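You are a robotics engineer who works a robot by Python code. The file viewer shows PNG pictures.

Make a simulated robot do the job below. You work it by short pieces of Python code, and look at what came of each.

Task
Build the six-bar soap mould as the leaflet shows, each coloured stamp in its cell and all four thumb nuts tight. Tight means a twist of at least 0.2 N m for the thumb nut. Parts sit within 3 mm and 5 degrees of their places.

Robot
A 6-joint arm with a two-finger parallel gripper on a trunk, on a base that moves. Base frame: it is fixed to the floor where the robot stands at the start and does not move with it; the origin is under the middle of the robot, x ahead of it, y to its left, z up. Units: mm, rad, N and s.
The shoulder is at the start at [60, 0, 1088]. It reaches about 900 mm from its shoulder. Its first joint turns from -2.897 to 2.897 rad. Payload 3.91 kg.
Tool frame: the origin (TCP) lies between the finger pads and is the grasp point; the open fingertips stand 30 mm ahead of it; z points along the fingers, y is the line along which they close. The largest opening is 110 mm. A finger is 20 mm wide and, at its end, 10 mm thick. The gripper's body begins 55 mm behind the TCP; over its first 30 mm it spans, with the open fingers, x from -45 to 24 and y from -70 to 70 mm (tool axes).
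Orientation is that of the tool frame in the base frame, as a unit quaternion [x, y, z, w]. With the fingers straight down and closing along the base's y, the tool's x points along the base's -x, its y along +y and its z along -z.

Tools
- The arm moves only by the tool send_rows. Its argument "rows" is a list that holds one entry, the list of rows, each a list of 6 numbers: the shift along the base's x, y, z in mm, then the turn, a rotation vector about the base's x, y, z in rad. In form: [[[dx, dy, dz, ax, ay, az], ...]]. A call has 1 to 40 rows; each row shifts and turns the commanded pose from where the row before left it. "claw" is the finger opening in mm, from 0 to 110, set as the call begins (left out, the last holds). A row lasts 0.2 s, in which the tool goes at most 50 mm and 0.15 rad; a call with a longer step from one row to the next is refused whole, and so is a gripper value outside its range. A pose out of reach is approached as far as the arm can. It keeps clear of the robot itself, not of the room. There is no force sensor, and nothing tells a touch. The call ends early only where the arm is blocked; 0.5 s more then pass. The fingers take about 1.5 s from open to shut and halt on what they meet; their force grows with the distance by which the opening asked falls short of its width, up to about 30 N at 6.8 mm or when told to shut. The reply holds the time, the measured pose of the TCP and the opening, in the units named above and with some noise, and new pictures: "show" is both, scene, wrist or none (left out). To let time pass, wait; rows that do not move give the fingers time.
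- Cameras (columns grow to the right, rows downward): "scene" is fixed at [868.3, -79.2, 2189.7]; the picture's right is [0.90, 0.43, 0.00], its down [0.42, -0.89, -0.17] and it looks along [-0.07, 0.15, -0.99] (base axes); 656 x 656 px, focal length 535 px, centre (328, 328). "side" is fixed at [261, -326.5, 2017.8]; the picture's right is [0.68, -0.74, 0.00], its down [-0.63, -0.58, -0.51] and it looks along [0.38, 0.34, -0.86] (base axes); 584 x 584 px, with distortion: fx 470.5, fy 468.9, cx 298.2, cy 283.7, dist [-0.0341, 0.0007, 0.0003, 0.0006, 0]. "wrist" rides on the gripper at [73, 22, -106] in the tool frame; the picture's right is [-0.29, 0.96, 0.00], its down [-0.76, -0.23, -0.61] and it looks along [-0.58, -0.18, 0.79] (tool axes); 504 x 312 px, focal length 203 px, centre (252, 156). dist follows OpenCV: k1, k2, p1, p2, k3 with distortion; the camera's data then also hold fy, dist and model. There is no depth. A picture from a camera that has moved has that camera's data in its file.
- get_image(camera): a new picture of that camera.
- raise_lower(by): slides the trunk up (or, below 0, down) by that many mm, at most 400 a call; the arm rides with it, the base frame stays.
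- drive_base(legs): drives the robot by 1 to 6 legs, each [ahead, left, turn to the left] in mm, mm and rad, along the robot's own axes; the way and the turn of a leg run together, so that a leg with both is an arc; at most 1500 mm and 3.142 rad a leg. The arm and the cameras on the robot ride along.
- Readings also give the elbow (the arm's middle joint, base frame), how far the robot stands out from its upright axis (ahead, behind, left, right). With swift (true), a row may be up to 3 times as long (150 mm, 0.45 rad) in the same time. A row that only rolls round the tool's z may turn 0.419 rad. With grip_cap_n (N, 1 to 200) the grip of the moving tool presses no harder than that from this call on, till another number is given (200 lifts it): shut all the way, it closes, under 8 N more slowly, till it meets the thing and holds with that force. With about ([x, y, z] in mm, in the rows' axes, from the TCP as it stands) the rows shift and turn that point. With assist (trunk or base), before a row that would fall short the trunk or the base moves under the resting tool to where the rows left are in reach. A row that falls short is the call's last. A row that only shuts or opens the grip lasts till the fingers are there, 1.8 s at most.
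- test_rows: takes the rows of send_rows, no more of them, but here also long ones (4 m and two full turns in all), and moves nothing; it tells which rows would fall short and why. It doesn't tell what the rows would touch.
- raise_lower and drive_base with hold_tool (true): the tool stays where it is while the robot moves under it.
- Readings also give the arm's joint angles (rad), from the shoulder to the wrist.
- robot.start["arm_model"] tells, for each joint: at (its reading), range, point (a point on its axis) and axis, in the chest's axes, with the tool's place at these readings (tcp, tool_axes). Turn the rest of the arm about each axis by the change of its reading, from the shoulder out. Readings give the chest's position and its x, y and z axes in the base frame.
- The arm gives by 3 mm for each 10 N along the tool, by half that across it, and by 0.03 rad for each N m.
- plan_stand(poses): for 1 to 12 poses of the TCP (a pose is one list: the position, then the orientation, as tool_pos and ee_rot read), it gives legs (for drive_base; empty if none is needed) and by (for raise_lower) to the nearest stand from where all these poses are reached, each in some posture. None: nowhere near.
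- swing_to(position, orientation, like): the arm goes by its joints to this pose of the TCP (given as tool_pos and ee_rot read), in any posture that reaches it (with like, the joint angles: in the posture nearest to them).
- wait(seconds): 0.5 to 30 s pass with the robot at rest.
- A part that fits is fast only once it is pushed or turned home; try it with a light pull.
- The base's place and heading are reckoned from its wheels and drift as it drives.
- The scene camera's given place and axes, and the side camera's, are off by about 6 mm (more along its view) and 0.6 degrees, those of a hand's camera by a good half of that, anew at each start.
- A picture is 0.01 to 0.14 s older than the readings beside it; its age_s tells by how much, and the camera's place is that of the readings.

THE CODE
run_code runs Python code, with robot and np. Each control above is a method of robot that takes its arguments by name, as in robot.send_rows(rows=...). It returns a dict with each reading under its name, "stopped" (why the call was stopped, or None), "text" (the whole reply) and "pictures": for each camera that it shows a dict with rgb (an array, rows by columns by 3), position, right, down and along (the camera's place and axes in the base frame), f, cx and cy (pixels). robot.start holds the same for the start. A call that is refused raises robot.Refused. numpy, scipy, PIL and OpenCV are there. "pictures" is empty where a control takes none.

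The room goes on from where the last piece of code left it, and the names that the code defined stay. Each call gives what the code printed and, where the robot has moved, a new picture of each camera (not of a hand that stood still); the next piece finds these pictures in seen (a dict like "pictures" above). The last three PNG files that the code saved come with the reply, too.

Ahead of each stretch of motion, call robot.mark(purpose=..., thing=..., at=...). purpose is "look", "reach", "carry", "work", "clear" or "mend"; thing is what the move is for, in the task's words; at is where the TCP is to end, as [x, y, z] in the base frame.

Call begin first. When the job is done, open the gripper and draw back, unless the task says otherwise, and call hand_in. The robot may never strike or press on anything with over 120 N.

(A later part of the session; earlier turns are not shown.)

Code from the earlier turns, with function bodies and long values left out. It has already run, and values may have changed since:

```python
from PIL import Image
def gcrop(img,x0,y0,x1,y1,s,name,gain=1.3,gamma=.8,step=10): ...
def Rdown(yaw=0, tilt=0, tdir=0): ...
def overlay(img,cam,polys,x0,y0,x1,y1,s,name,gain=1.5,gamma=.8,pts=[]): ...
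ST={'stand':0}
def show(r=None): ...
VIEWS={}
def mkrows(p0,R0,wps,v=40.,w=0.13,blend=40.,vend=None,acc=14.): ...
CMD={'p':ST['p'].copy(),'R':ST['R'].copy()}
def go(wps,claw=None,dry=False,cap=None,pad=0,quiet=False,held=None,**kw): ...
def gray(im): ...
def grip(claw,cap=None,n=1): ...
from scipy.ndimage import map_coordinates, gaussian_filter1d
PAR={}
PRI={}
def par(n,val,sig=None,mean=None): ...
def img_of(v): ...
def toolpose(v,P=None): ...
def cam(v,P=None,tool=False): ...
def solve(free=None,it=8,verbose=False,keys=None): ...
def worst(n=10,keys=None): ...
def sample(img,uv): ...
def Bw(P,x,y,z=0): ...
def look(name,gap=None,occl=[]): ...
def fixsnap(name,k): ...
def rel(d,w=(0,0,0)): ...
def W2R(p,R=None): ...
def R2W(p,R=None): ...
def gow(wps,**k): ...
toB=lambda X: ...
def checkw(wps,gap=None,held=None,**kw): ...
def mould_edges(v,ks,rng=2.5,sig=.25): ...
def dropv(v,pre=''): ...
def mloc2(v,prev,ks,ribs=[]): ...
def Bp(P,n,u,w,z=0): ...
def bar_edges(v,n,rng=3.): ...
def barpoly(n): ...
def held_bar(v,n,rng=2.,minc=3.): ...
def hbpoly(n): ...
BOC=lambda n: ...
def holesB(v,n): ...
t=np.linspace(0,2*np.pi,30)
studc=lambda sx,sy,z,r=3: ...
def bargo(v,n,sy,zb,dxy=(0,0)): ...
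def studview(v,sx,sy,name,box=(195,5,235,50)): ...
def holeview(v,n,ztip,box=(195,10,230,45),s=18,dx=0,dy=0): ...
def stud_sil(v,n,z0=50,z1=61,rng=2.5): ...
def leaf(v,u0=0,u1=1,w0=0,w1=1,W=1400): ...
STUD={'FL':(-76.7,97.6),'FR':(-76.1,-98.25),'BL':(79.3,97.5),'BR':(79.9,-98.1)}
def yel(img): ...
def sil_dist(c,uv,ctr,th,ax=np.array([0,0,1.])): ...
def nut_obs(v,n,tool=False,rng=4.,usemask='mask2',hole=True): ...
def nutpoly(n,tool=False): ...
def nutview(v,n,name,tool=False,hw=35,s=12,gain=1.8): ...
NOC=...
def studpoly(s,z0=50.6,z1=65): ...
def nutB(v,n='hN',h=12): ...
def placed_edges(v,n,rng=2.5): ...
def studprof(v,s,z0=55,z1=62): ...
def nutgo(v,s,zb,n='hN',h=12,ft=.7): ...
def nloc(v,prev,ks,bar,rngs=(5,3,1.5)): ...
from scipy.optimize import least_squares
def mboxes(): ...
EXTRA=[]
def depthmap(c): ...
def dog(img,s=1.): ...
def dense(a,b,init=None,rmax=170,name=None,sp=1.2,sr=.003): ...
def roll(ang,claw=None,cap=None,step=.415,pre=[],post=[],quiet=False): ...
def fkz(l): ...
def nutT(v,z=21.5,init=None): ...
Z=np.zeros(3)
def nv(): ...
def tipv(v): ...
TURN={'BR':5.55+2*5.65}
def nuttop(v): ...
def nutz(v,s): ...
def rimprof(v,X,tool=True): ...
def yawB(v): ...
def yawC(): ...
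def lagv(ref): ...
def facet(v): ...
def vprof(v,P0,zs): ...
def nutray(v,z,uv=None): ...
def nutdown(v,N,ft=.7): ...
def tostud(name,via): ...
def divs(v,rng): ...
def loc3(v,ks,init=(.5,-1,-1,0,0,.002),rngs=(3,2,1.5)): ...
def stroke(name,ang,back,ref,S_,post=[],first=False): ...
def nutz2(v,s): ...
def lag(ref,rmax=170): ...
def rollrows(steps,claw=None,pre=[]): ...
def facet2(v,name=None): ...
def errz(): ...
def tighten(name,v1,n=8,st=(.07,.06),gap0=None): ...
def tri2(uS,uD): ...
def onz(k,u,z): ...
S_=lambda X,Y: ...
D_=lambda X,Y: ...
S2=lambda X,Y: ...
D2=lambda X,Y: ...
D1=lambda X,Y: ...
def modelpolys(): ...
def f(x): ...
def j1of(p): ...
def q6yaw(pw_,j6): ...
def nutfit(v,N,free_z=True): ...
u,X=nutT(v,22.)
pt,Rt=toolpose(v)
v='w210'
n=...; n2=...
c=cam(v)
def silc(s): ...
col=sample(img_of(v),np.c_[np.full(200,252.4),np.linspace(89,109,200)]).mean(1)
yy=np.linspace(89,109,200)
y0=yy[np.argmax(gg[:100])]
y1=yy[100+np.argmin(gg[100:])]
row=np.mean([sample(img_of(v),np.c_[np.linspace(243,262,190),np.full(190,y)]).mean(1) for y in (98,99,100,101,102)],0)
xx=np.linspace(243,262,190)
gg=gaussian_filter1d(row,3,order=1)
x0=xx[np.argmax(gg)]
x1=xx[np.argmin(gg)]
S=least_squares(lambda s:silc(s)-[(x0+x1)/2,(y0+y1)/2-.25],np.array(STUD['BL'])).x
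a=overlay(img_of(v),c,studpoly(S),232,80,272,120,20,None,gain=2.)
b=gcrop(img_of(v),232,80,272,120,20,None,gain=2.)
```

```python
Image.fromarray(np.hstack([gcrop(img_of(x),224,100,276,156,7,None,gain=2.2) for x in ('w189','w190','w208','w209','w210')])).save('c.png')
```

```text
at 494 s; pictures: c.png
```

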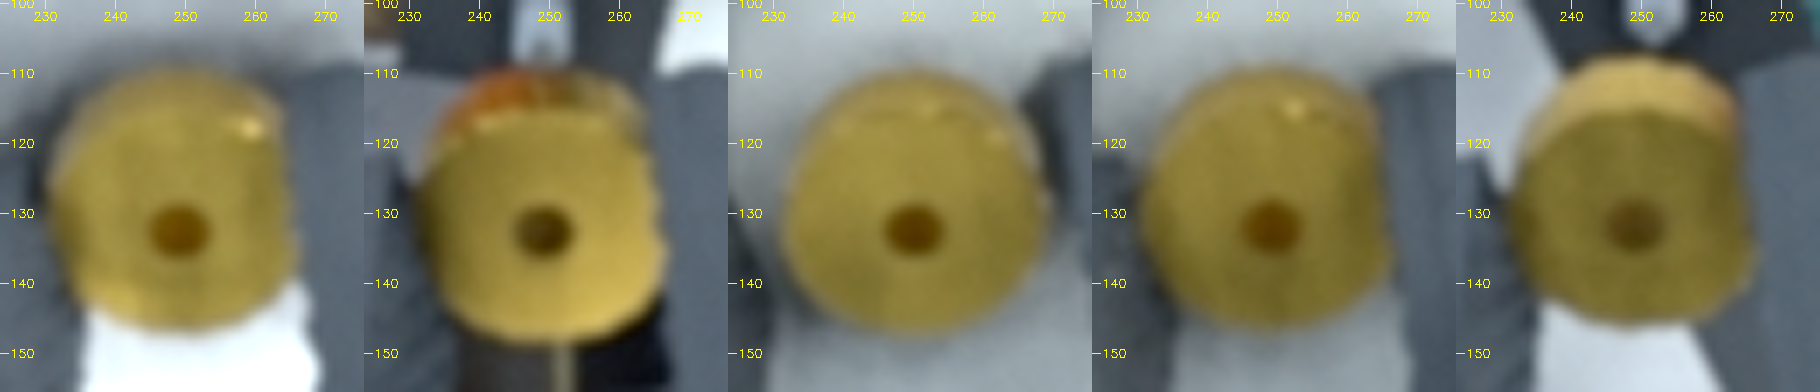

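```python
par('hN',[.5,.1,22.3]); ref='w210'
p,R=nutgo(ref,S,68.5,h=14,ft=.5)
robot.mark(purpose='carry',thing='fourth thumb nut',at=[float(x) for x in p])
go([(p,R)],v=20)
v=nv(); look(v,occl=[NOC]); dense(ref,v,rmax=130); o=nutB(v,h=14); print(v,o[:2]-S)
```

```text
move [  1.79  -3.9  -27.45] turn [0.004, -0.0017, 0.0]
t 495.3 pos [734.2, 570.0, 984.2] yaw 173.00 z-axis [-0.0004, -0.006, -1.0] gap 25.6 stopped None q [-0.148, 0.49, 0.0, 2.047, -0.01, 0.606, -2.88] base [362.7, 534.8, -0.022] chest z 1147.3
  err [-0.43 -1.15 -0.94] [-0.01, 0.0022, 0.0018]
n 7021 corr 0.901 [1.3953, 1.3299, -0.3833, 0.0028, -0.0042, -0.0013] sd [0.25 0.27 0.38]
nut bottom [77.09 94.28 67.84] tool axis [0.0027, -0.0037, -1.0] axis point [76.6  94.44 67.84]
w211 [-0.34 -1.78]
at 495 s; pictures: scene, wrist, side
```

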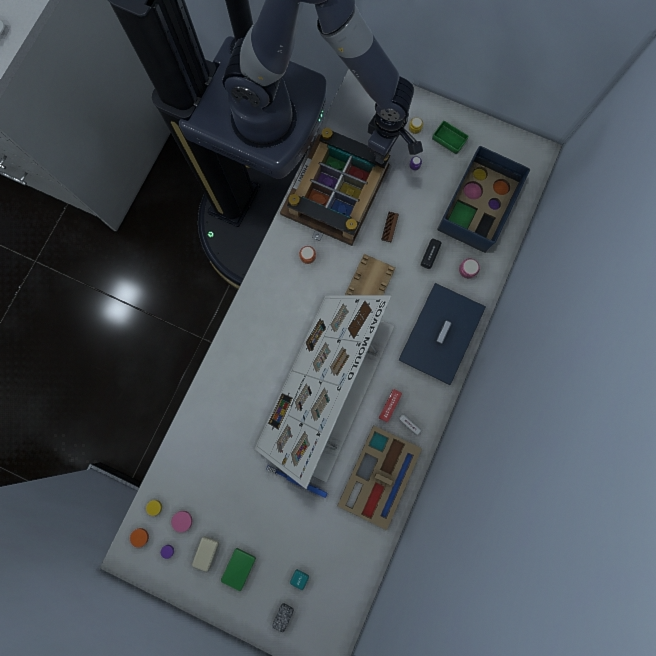

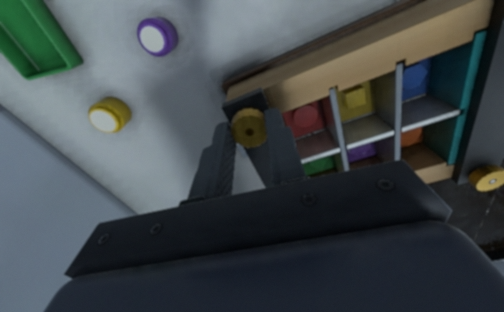

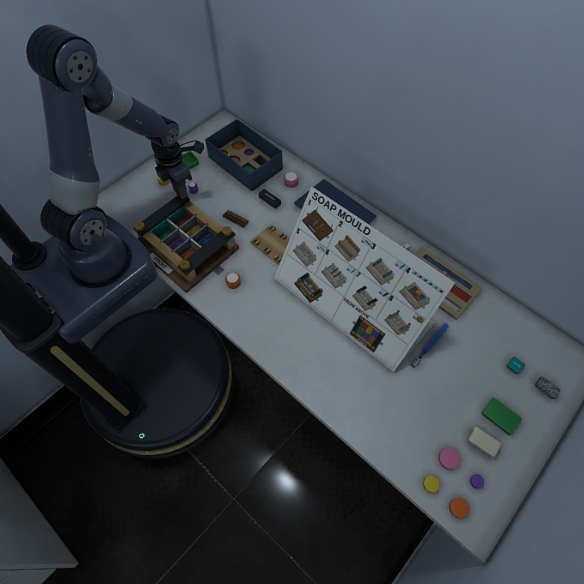

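```python
go([rel([.35,1.4,-1.3])],v=10)
v=nv(); look(v,occl=[NOC]); dense(ref,v,rmax=130); o=nutB(v,h=14); print(v,o[:2]-S)
```

```text
t 495.7 pos [735.8, 572.5, 984.0] yaw 173.00 z-axis [-0.0004, -0.006, -1.0] gap 25.6 stopped None q [-0.154, 0.494, 0.0, 2.044, -0.01, 0.606, -2.875] base [362.7, 534.8, -0.022] chest z 1147.3
  err [ 0.82 -0.05  0.16] [-0.01, 0.0022, 0.0018]
n 7058 corr 0.890 [0.8197, -1.2383, -0.0466, 0.002, -0.004, 0.001] sd [0.26 0.27 0.39]
nut bottom [78.03 96.18 67.21] tool axis [0.0023, -0.0037, -1.0] axis point [77.55 96.34 67.21]
w212 [0.61 0.11]
at 496 s; pictures: scene, wrist, side
```

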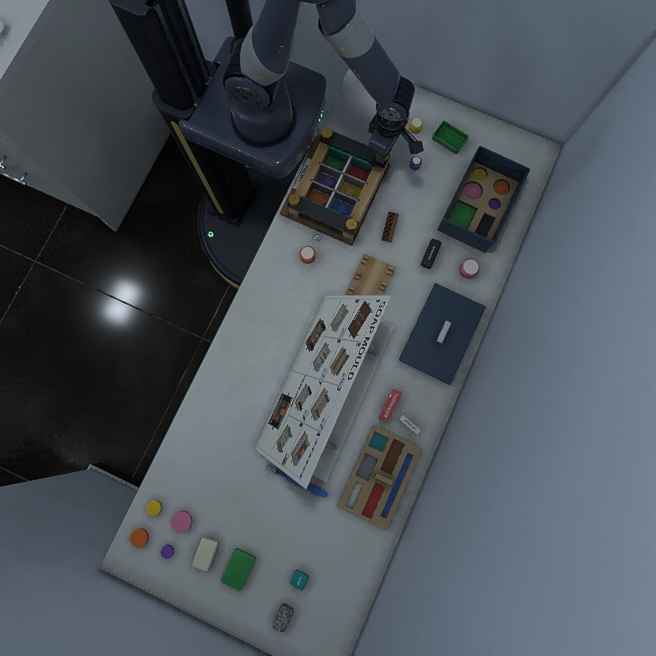

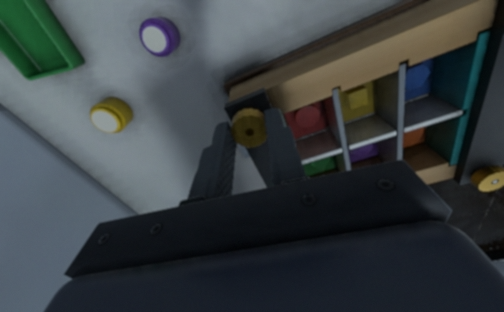

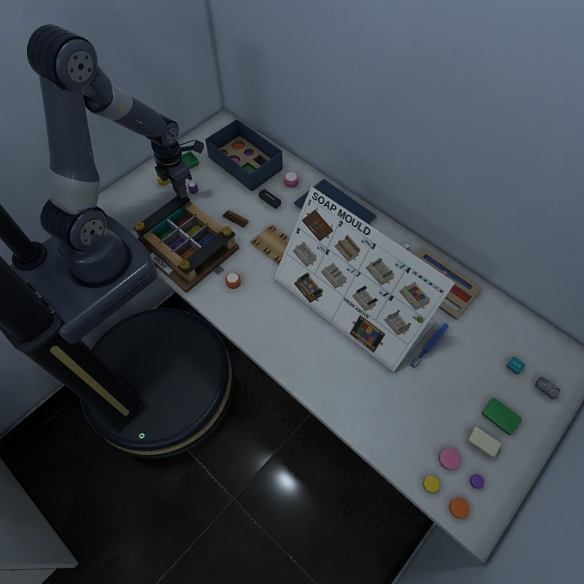

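```python
go([rel([-.2,0,-6.5])],v=6)
v=nv(); look(v,occl=[NOC]); dense(ref,v,rmax=130); o=nutB(v,h=14); print(v,o[:2]-S, nutT(v,22.3))
```

```text
t 496.4 pos [733.5, 571.8, 977.2] yaw 173.00 z-axis [-0.0004, -0.006, -1.0] gap 25.6 stopped None q [-0.155, 0.51, 0.0, 2.047, -0.01, 0.585, -2.873] base [362.7, 534.8, -0.022] chest z 1147.3
  err [-1.28 -0.75 -0.14] [-0.01, 0.0022, 0.0018]
n 6962 corr 0.861 [0.7554, 0.0582, -0.2384, 0.0026, -0.0041, 0.0007] sd [0.24 0.26 0.38]
nut bottom [77.31 96.46 61.55] tool axis [0.0029, -0.0043, -1.0] axis point [76.83 96.62 61.55]
w213 [-0.11  0.4 ] (array([249.69, 132.46]), array([ 0.8 ,  0.14, 22.3 ]))
at 496 s; pictures: scene, wrist, side
```

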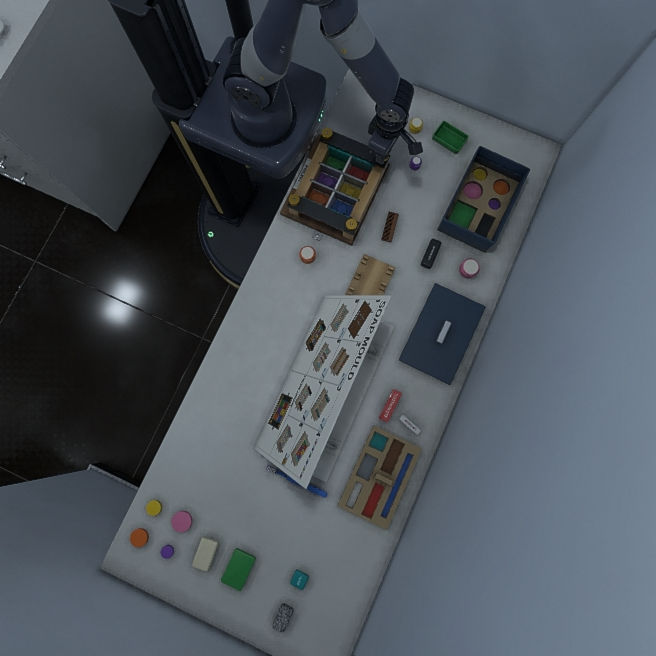

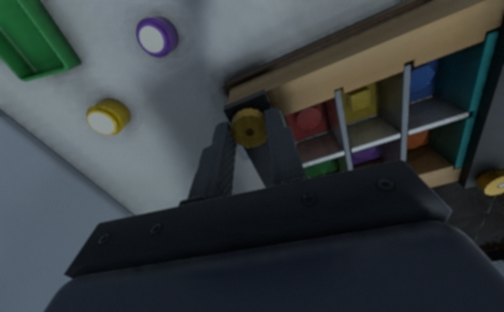

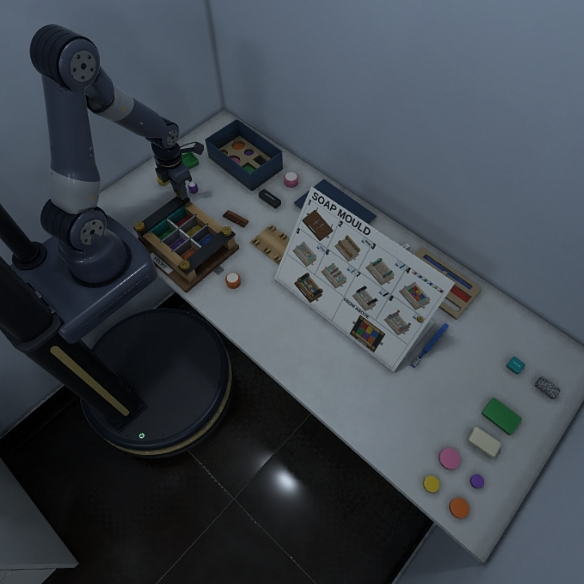

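```python
go([rel([0.1,0,-8.7])],v=6)
v=nv(); look(v,occl=[NOC]); dense(ref,v,rmax=130); o=nutB(v,h=14); print(v,o[:2]-S, nutT(v,22.3), nutz2(v,S))
ax=CMD['R'][:,2]; print(robot.test_rows(rows=[[[0.,0.,0.]+[float(x) for x in ax*5.76/15]]*15])['text'])
```

```text
t 497.2 pos [734.9, 571.3, 972.2] yaw 173.01 z-axis [0.0015, -0.0081, -1.0] gap 25.1 stopped None q [-0.155, 0.531, 0.0, 2.049, -0.014, 0.562, -2.869] base [362.6, 534.8, -0.022] chest z 1148.6
  err [ 0.02 -1.25  3.56] [-0.0121, 0.0003, 0.0018]
n 6766 corr 0.815 [0.4712, 0.1282, -1.1279, 0.0033, -0.0042, 0.0006] sd [0.23 0.25 0.38]
nut bottom [77.2  96.06 55.52] tool axis [0.0044, -0.0051, -1.0] axis point [76.72 96.22 55.52]
w214 [-0.22 -0.01] (array([249.73, 133.01]), array([ 0.36,  0.03, 22.3 ])) (array([77.56, 96.37, 70.46]), array([ 0.89, -0.18, 21.36]))
every row is in reach
at 497 s; pictures: scene, wrist, side
```

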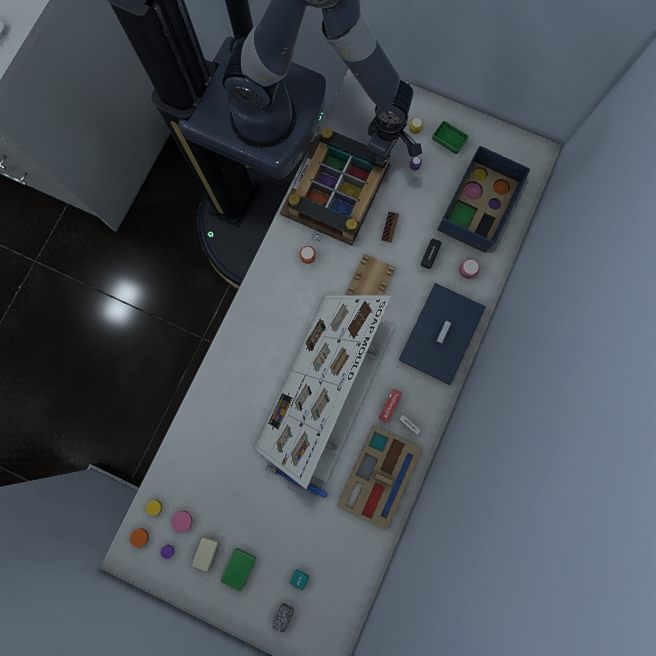

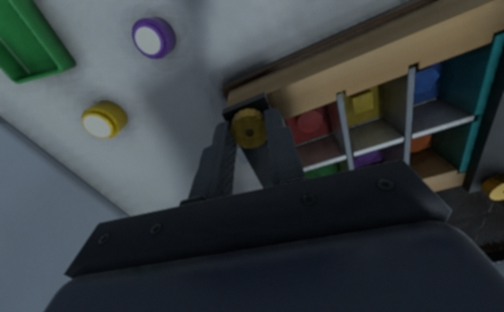

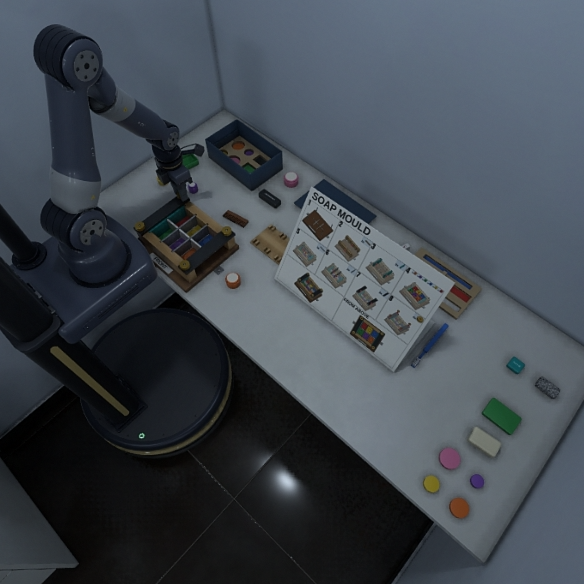

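```python
TURN['BL']=0.
robot.mark(purpose='work',thing='thumb nut (back left), screw down',at=[float(x) for x in CMD['p']])
v,P_,T_=stroke('BL',5.76,5.76,ref,S,first=True); A,B=nutz2(v,S); print(A,B); show()
if abs(B[0])<2 and abs(B[1])<2.5:
    v,P_,T_=stroke('BL',5.76,5.76,ref,S); print(nutz2(v,S))
```

```text
t 500.5 pos [734.7, 571.4, 970.3] gap 25.0 q [-0.155, 0.532, 0.0, 2.053, -0.017, 0.555, 2.887] err [-0.18 -1.15  1.66] [-0.0142, 0.0018, 0.0053] chest 1148.4 [0.0003, 0.0004] [0.0, -5.76]
n 6452 corr 0.808 [0.8776, 0.6754, -1.0205, 0.0031, -0.0044, 0.0] sd [0.23 0.25 0.39]
w215 top [77.33 95.85 68.77] in tool [ 0.94  0.99 19.62] facet (np.float64(0.061), np.float64(-5.5)) J6 -2.88 turned 5.76
[77.36 95.91 69.58] [ 0.96  0.94 18.81]
t 504.4 pos [734.2, 571.8, 968.3] yaw 173.00 z-axis [-0.0021, -0.0019, -1.0] gap 33.0 stopped None q [-0.154, 0.539, 0.0, 2.051, -0.005, 0.553, -2.88] base [362.7, 534.8, -0.022] chest z 1147.4
t 508.7 pos [734.7, 571.5, 967.4] gap 24.8 q [-0.155, 0.541, 0.0, 2.053, -0.017, 0.546, 2.896] err [-0.18 -1.05 -1.24] [-0.0118, 0.0003, -0.0049] chest 1147.4 [0.0008, 0.0006] [0.0, -5.76]
n 6522 corr 0.815 [-0.5222, 0.4947, -1.205, 0.0037, -0.0044, 0.0011] sd [0.22 0.25 0.38]
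w216 top [77.41 96.02 67.67] in tool [ 1.75  0.94 21.54] facet (np.float64(0.034), np.float64(-9.3)) J6 -2.883 turned 11.52
(array([77.3 , 95.76, 68.44]), array([ 1.67,  1.21, 20.77]))
at 513 s; pictures: scene, wrist, side
```

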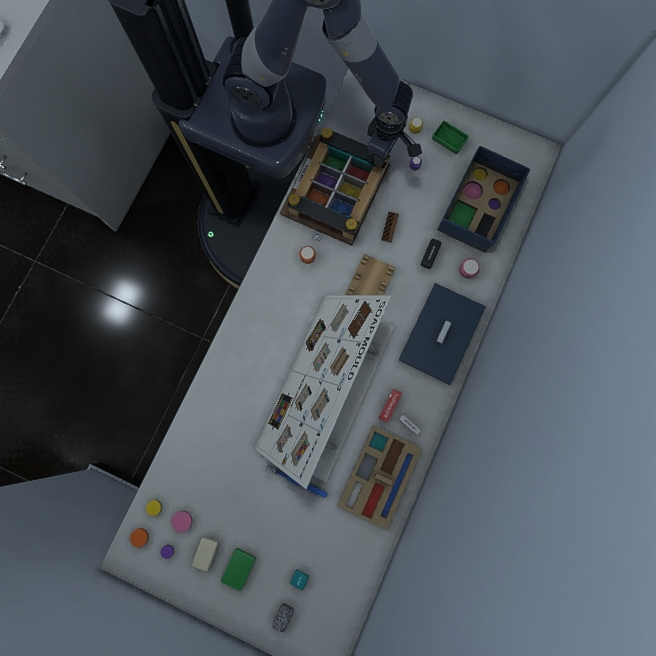

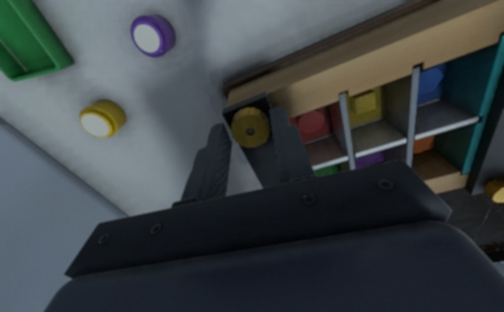

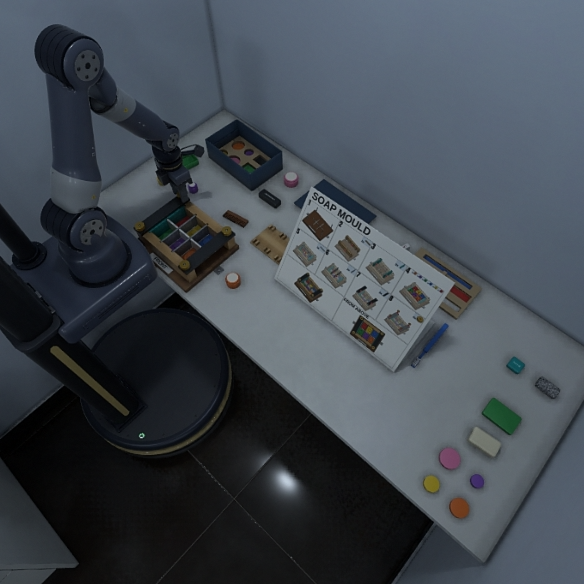

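```python
r=roll(5.76,claw=0,pre=[np.array([.9,-.5,0]),Z]); TURN['BL']+=5.76
r=roll(-5.76,claw=33,pre=[Z],quiet=True)
v=nv(); look(v,occl=[NOC]); dense(ref,v,rmax=130); A,B=nutz2(v,S); print(v,A,B)
v,P_,T_=stroke('BL',5.76,5.76,ref,S); print(nutz2(v,S))
Image.fromarray(np.hstack([gcrop(img_of(x),222,104,278,156,7,None,gain=2.2) for x in ('w215','w216','w217','w218')])).save('c.png')
```

```text
t 516.5 pos [734.7, 571.3, 969.0] gap 25.0 q [-0.154, 0.538, 0.0, 2.053, -0.014, 0.548, 2.894] err [-1.08 -0.75  0.36] [-0.0138, -0.0001, -0.0069] chest 1147.5 [0.0006, 0.0005] [0.0, -5.76]
n 6402 corr 0.801 [0.5812, 1.0092, -0.8857, 0.0034, -0.0037, 0.0004] sd [0.24 0.25 0.39]
w217 [77.36 95.91 67.75] [-0.18  0.57 21.34]
t 524.2 pos [732.9, 571.2, 968.2] gap 25.1 q [-0.154, 0.539, 0.0, 2.051, -0.012, 0.55, 2.889] err [-2.88 -0.85 -0.44] [-0.0142, 0.0018, -0.0025] chest 1147.4 [0.0006, 0.0004] [0.0, -5.76]
n 6356 corr 0.795 [0.9005, -0.0238, -0.1158, 0.0027, -0.0038, 0.0006] sd [0.24 0.25 0.4 ]
w218 top [77.37 95.94 66.05] in tool [-0.39  0.22 22.8 ] facet (np.float64(0.068), np.float64(-1.5)) J6 -2.882 turned 23.04
(array([77.34, 95.87, 66.87]), array([-0.41,  0.29, 21.99]))
at 528 s; pictures: scene, wrist, side, c.png
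```

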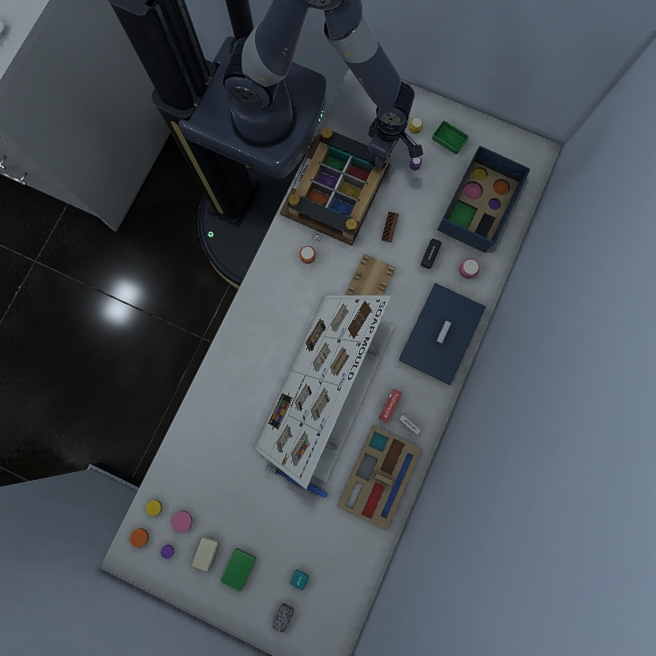

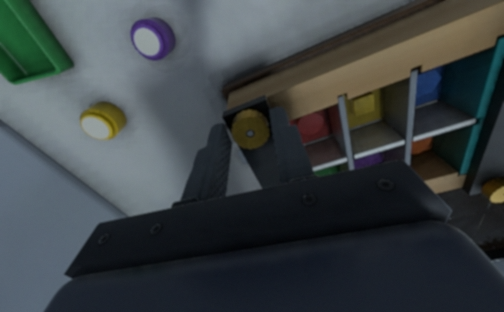

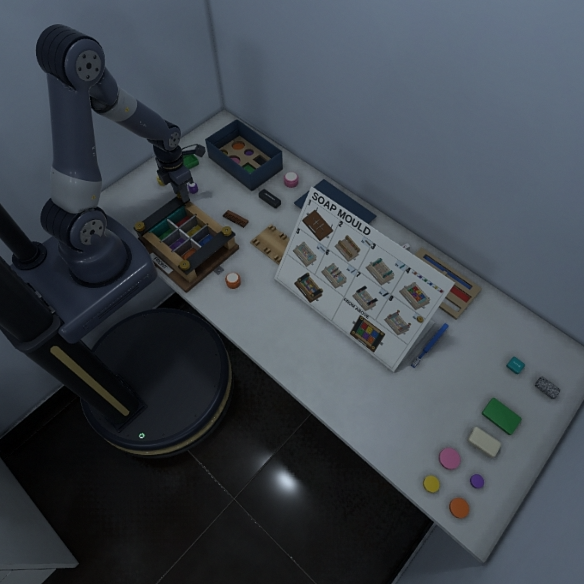

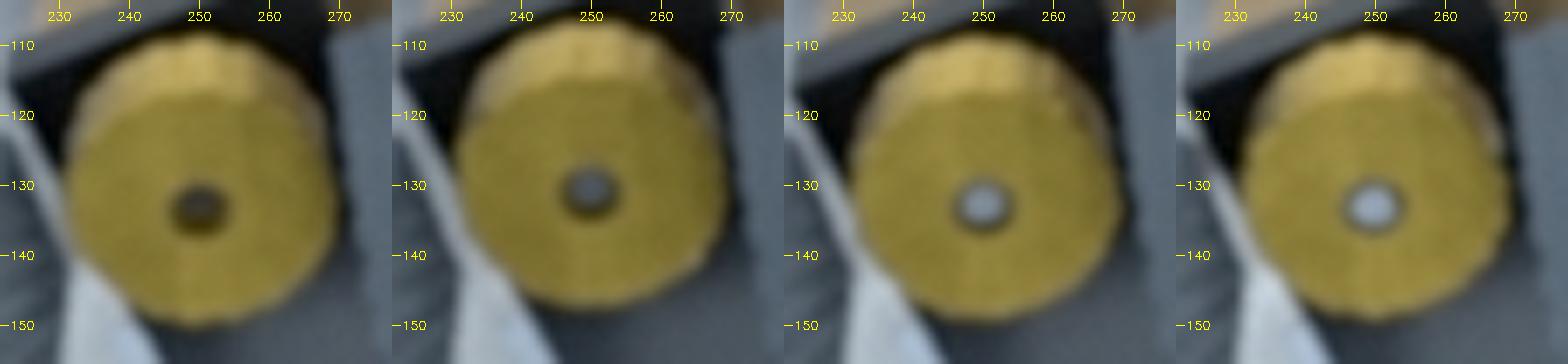

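```python
robot.mark(purpose='work',thing='thumb nut (back left), tighten',at=[float(x) for x in CMD['p']])
st=[.3,.415,.415,.415,.415,.35,.25,.14,.08,.06]
rollrows(st,claw=0,pre=[Z]); TURN['BL']+=sum(st); print(TURN)
v=nv(); look(v,occl=[NOC]); v1=v; PAR['dv_'+v][:]=[0,0,-1,0,0,.001]; print(v,errz(),ST['gap']); g0=ST['gap']
for i in range(5):
    if errz()>.0075 or ST['gap']>g0+.45: break
    rollrows([.07,.06]); TURN['BL']+=.13; v,d=lag(v1); print('   errz %.4f'%errz(),'turn %.2f'%TURN['BL'])
    if d>.009: break
```

```text
t 530.8 gap 25.3 q [-0.14, 0.539, 0.0, 2.051, 0.026, 0.548, -0.093] err [-1.28 -1.05  0.36] [0.0101, 0.0011, 0.0127]
{'BR': 33.8, 'FL': 26.40999999999999, 'FR': 26.319999999999997, 'BL': 25.88}
w219 0.012689437084625286 25.3
at 531 s; pictures: scene, wrist, side
```

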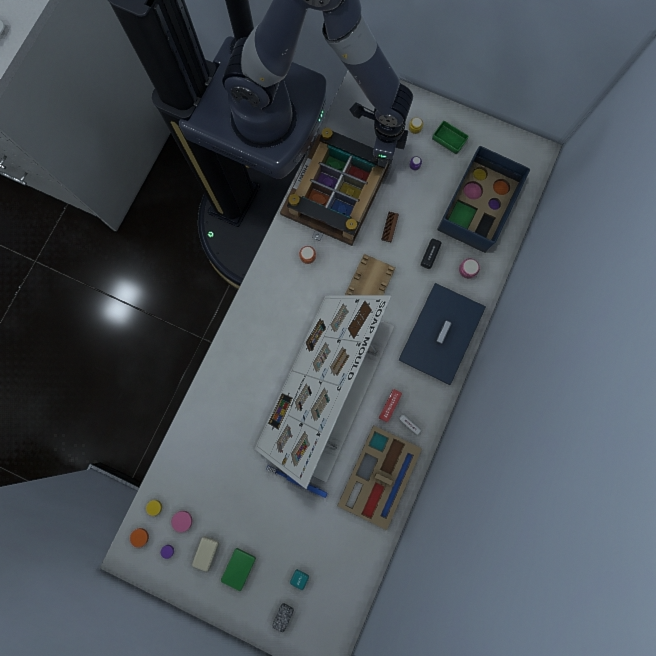

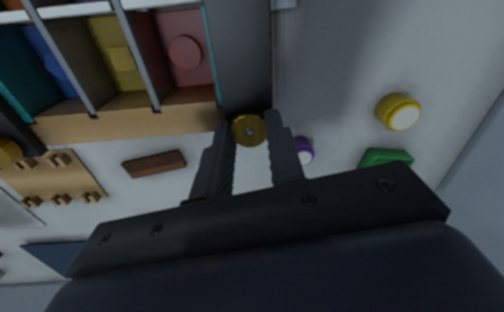

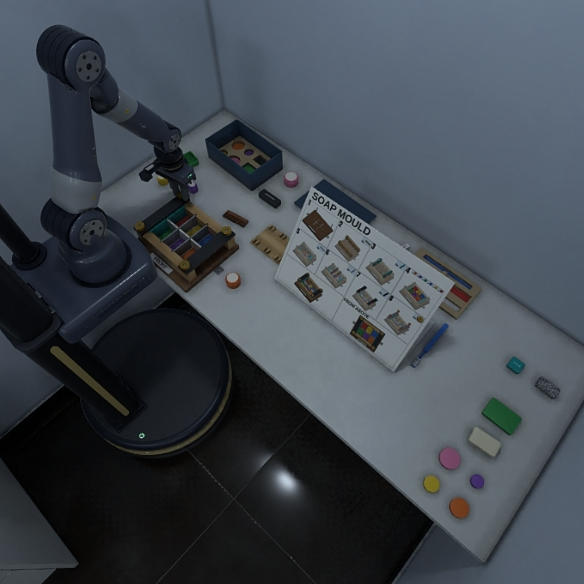

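```python
print((yawB(v1)-yawC()-PAR['st5'][2]+np.pi)%(2*np.pi)-np.pi)
rollrows([.06]); TURN['BL']+=.06; v,d=lag(v1); print(errz())
if ST['gap']<25.6 and ST['gap']>=25.2:
    rollrows([.05]); TURN['BL']+=.05; v,d=lag(v1); print(errz())
```

```text
0.013292689147193393
t 531.3 gap 25.3 q [-0.14, 0.539, 0.0, 2.053, 0.021, 0.546, -0.03] err [-1.38 -1.05  0.36] [0.0062, -0.0016, 0.0144]
n 13394 corr 0.966 [-0.1756, -0.3004, -1.1863, 0.0013, -0.0009, 0.0011] sd [0.26 0.2  0.45]
w220 lag by picture 0.0152 gap 25.3 J6 -0.03
0.014375162823793954
t 531.7 gap 25.0 q [-0.141, 0.538, 0.0, 2.053, 0.016, 0.545, 0.026] err [-1.48 -1.05  0.46] [0.0042, -0.0039, 0.0143]
n 13364 corr 0.931 [-0.5254, -0.7935, -0.2451, -0.0022, -0.0026, 0.0027] sd [0.28 0.21 0.47]
w221 lag by picture 0.0176 gap 25.0 J6 0.026
0.014332532339289342
at 532 s; pictures: scene, wrist, side
```

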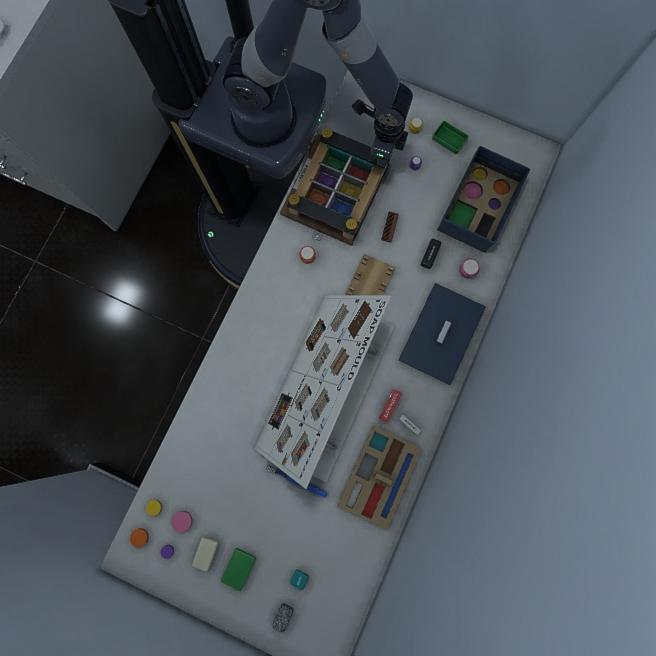

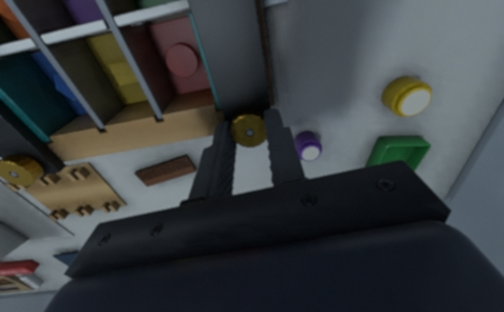

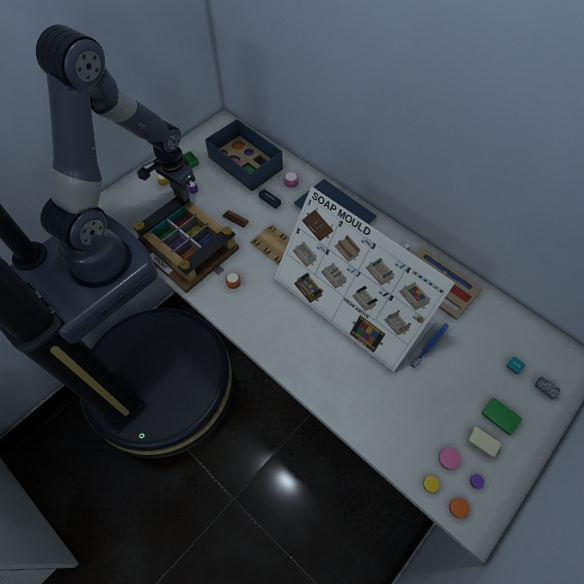

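```python
robot.mark(purpose='clear',thing='thumb nut (back left)',at=[float(x) for x in CMD['p']+[0,0,80]])
d1=d; grip(38); v,d=lag('w221'); print('spring-back',d1-d, errz()); print(nutz2(v,S))
```

```text
t 532.2 pos [734.2, 570.5, 968.3] yaw 4.24 z-axis [-0.0006, 0.016, -0.9999] gap 38.2 stopped None q [-0.136, 0.538, 0.0, 2.053, 0.03, 0.55, 0.019] base [362.7, 534.9, -0.022] chest z 1147.5
n 14653 corr 0.989 [0.1392, -0.5234, -0.4316, -0.0001, -0.0015, -0.0002] sd [0.25 0.2  0.44]
w222 lag by picture 0.0057 gap 38.2 J6 0.019
spring-back 0.011887076955110931 0.006356387372271006
(array([77.24, 95.01, 63.79]), array([-0.31, -0.29, 25.09]))
at 532 s; pictures: scene, wrist, side
```

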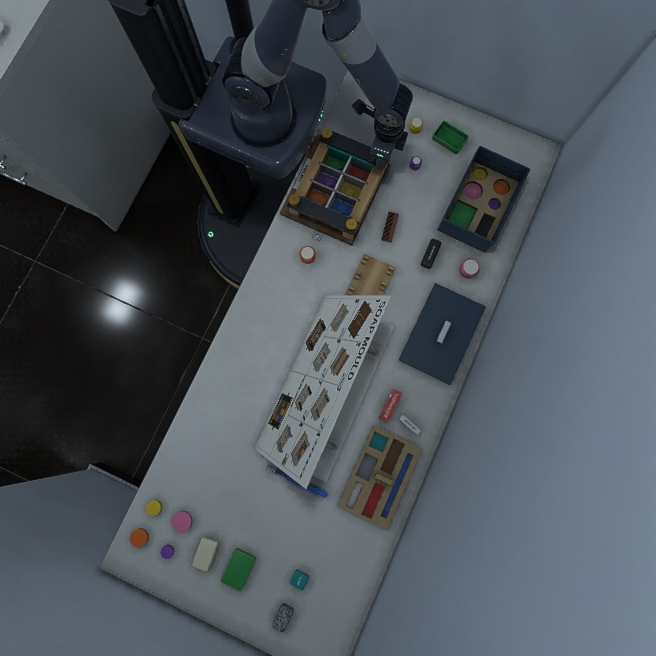

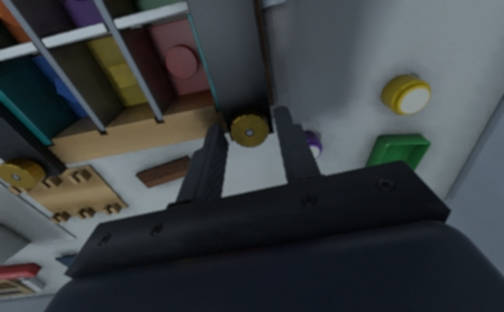

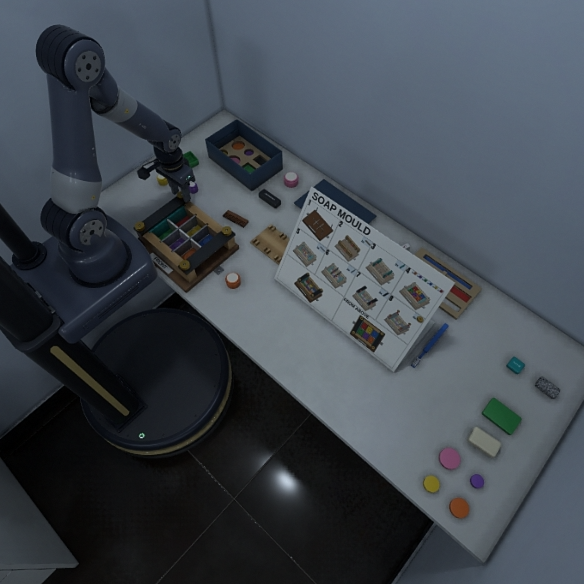

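```python
EXTRA.append((66,92,84.5,110.5,55,65))
pw,Rw=R2W(CMD['p'],CMD['R'])
wps=[(pw+[0,0,60],Rw),(np.array([635,490,1100.]),Rdown(-10))]
m,qs=checkw(wps,gap=60,blend=35,v=40,w=.13)
rows,poses=mkrows(CMD['p'],CMD['R'],[W2R(p,R) for p,R in wps],blend=35,v=40,w=.13); tx=robot.test_rows(rows=[rows])['text']; print(tx)
if 'every row' in tx:
    robot.mark(purpose='clear',thing='soap mould',at=[float(x) for x in W2R(wps[-1][0])])
    gow(wps,blend=35,v=40,w=.13,claw=70)
    v=nv(); look(v); print(v)
    gcrop(img_of(v),110,0,400,190,6,'a.png',gain=1.8,step=20)
    I=fixsnap('Sf','S'); gcrop(I,270,115,410,255,8,'b.png',gain=1.8,step=20)
    I=fixsnap('Df','D'); gcrop(I,120,180,260,300,8,'c.png',gain=1.8,step=20)
```

```text
n 8 ikerr 0.0 arm-leaf 342 grip-leaf 313 back 369 left 222 zmin 951.6 
 q min [-0.15 -0.06  0.    2.03  0.    0.6   0.05] 
 q max [0.13 0.5  0.   2.19 0.01 1.01 0.08] end [ 0.13 -0.06  0.    2.19  0.    1.01  0.05]
every row is in reach
t 534.8 pos [642.6, 499.0, 1100.1] yaw -11.25 z-axis [0.007, 0.0094, -0.9999] gap 70.2 stopped None q [0.14, -0.052, 0.0, 2.187, 0.014, 1.002, 0.03] base [362.7, 534.8, -0.022] chest z 1147.7
  err [ 1.52 -0.34  0.1 ] [0.0094, -0.0069, -0.0018]
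w223
at 535 s; pictures: scene, wrist, side, a.png, b.png, c.png
```

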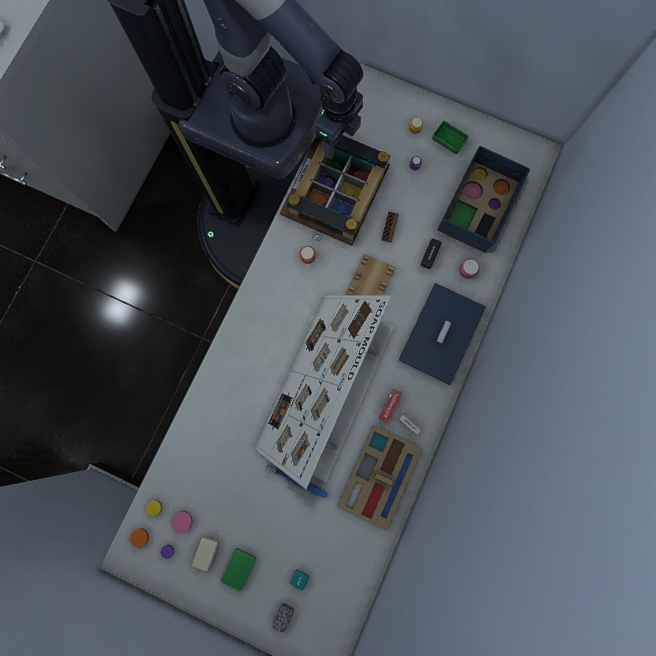

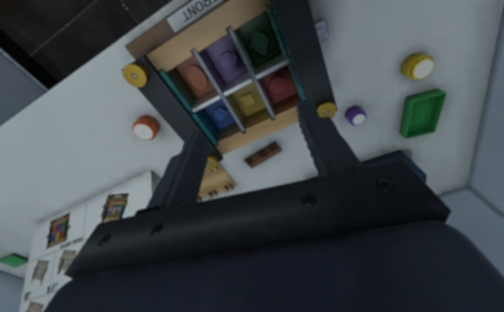

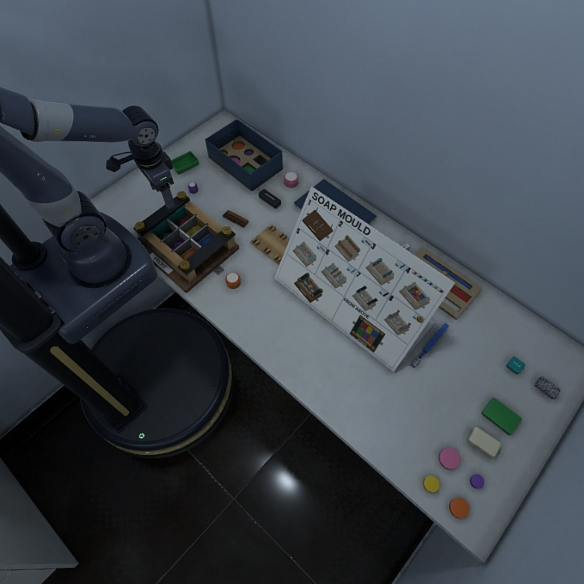

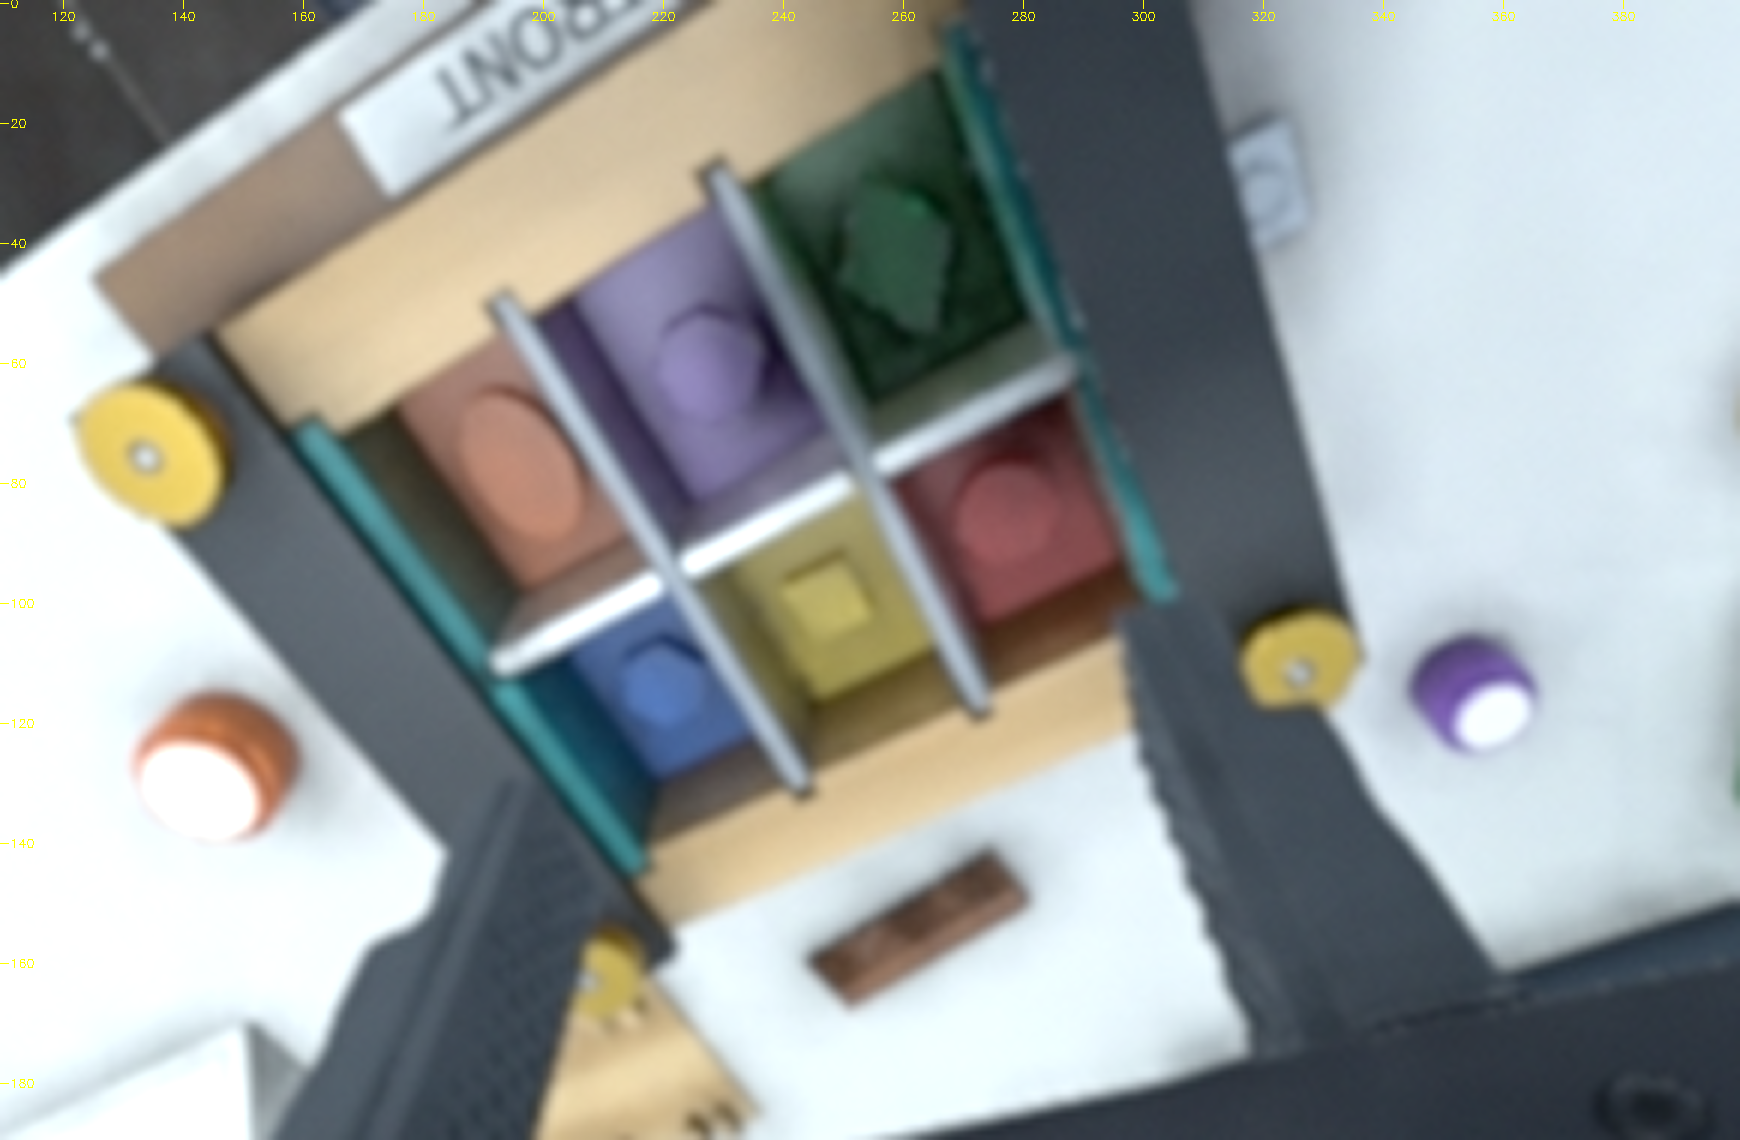

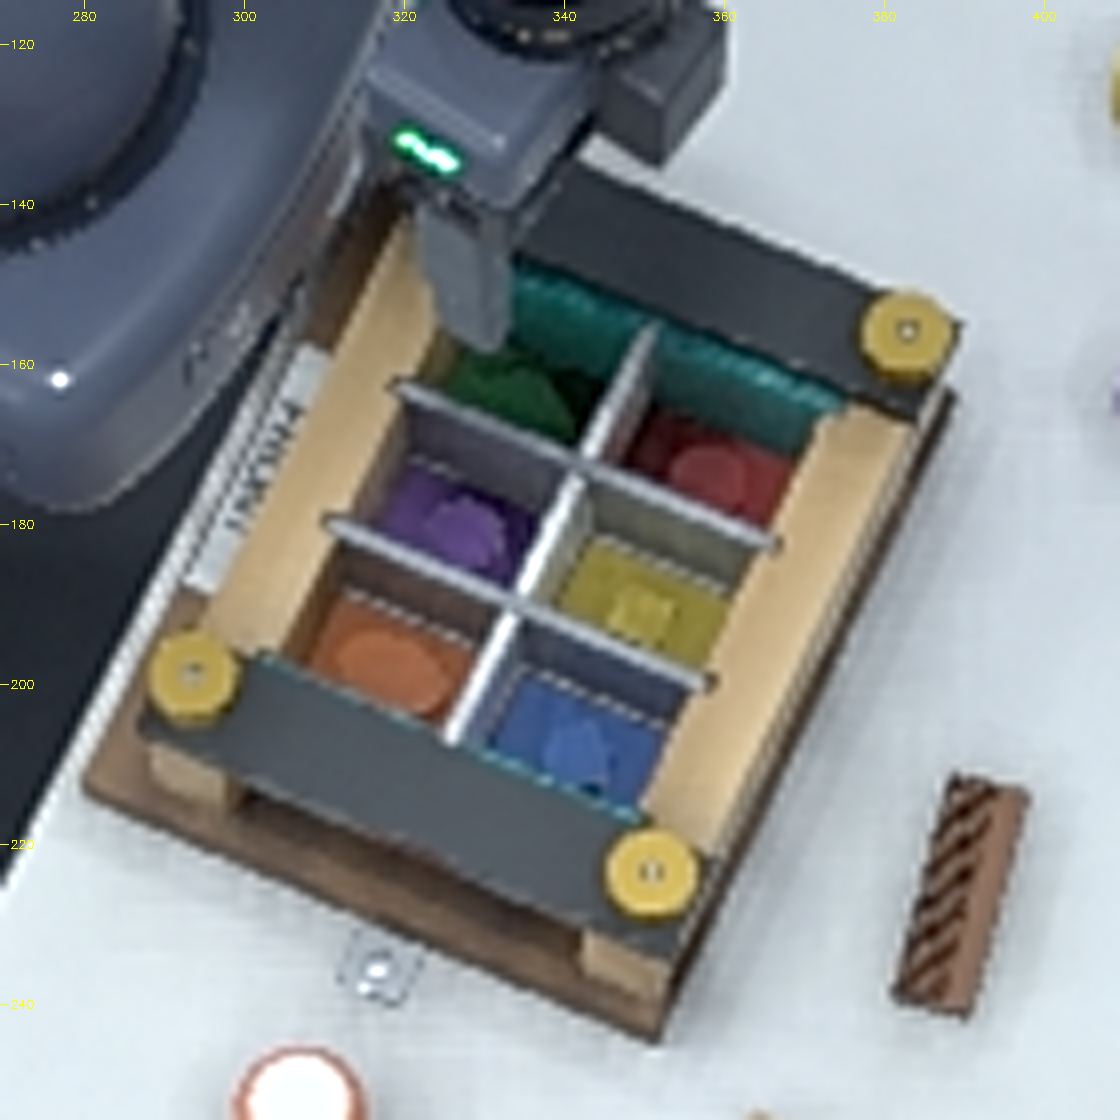

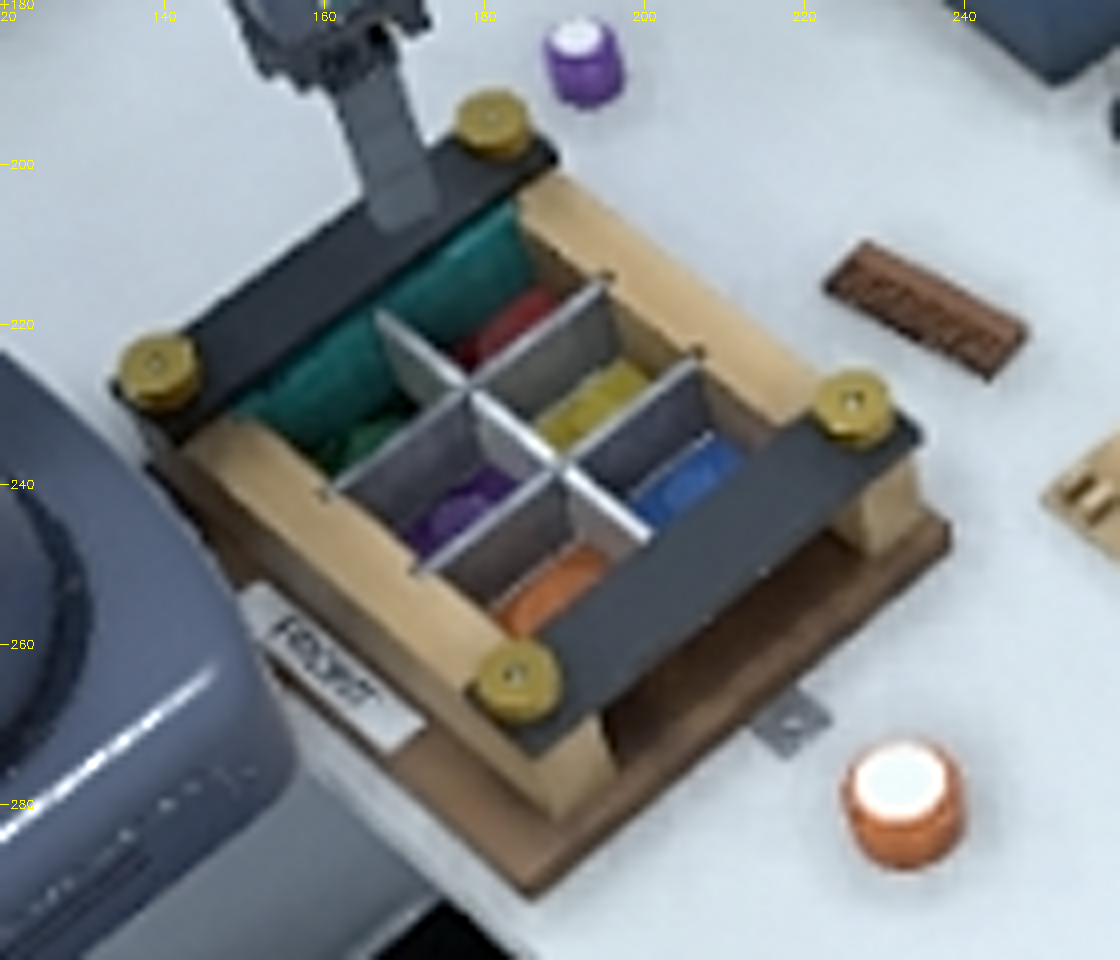

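```python
A=robot.start['pictures']['scene']['rgb']; B=VIEWS['Sf']['img']
Image.fromarray(np.hstack([gcrop(A,90,50,580,656,2,None,gain=1.6,step=100),gcrop(np.asarray(B),90,50,580,656,2,None,gain=1.6,step=100)])).save('a.png')
gcrop(np.asarray(VIEWS['Df']['img']),270,180,455,375,8,'b.png',gain=1.6,step=50)
import glob,os; print(sorted(glob.glob('*.png'),key=os.path.getmtime))
```

```text
['sc.png', 'sd.png', 'c112.png', 'c113.png', 'bar2.png', 'top114.png', 'b115.png', 'h115.png', 'o115.png', 'o116.png', 'c117.png', 'g118.png', 'o118.png', 'top118.png', 'c118.png', 'o119.png', 'c120.png', 'c121.png', 'g122.png', 'sd22.png', 'g114.png', 'c122.png', 'studs.png', 'c125.png', 'sd26.png', 'o126.png', 'o127.png', 'c128.png', 'g129.png', 'o129.png', 'o130.png', 'hv.png', 'lf1.png', 'lf2.png', 'g133.png', 'sd27.png', 'n133.png', 'n134.png', 'n135.png', 'g136.png', 'o136b.png', 'o136.png', 'o137.png', 'd137.png', 'c139.png', 'c140.png', 'c141.png', 'c142.png', 'd142.png', 'c144.png', 'c146.png', 'o149.png', 'nuts.png', 'nuts2.png', 'c152.png', 'side.png', 'n.png', 'g.png', 'o.png', 'd.png', 'c.png', 'a.png', 'b.png']
at 535 s; pictures: a.png, b.png
```

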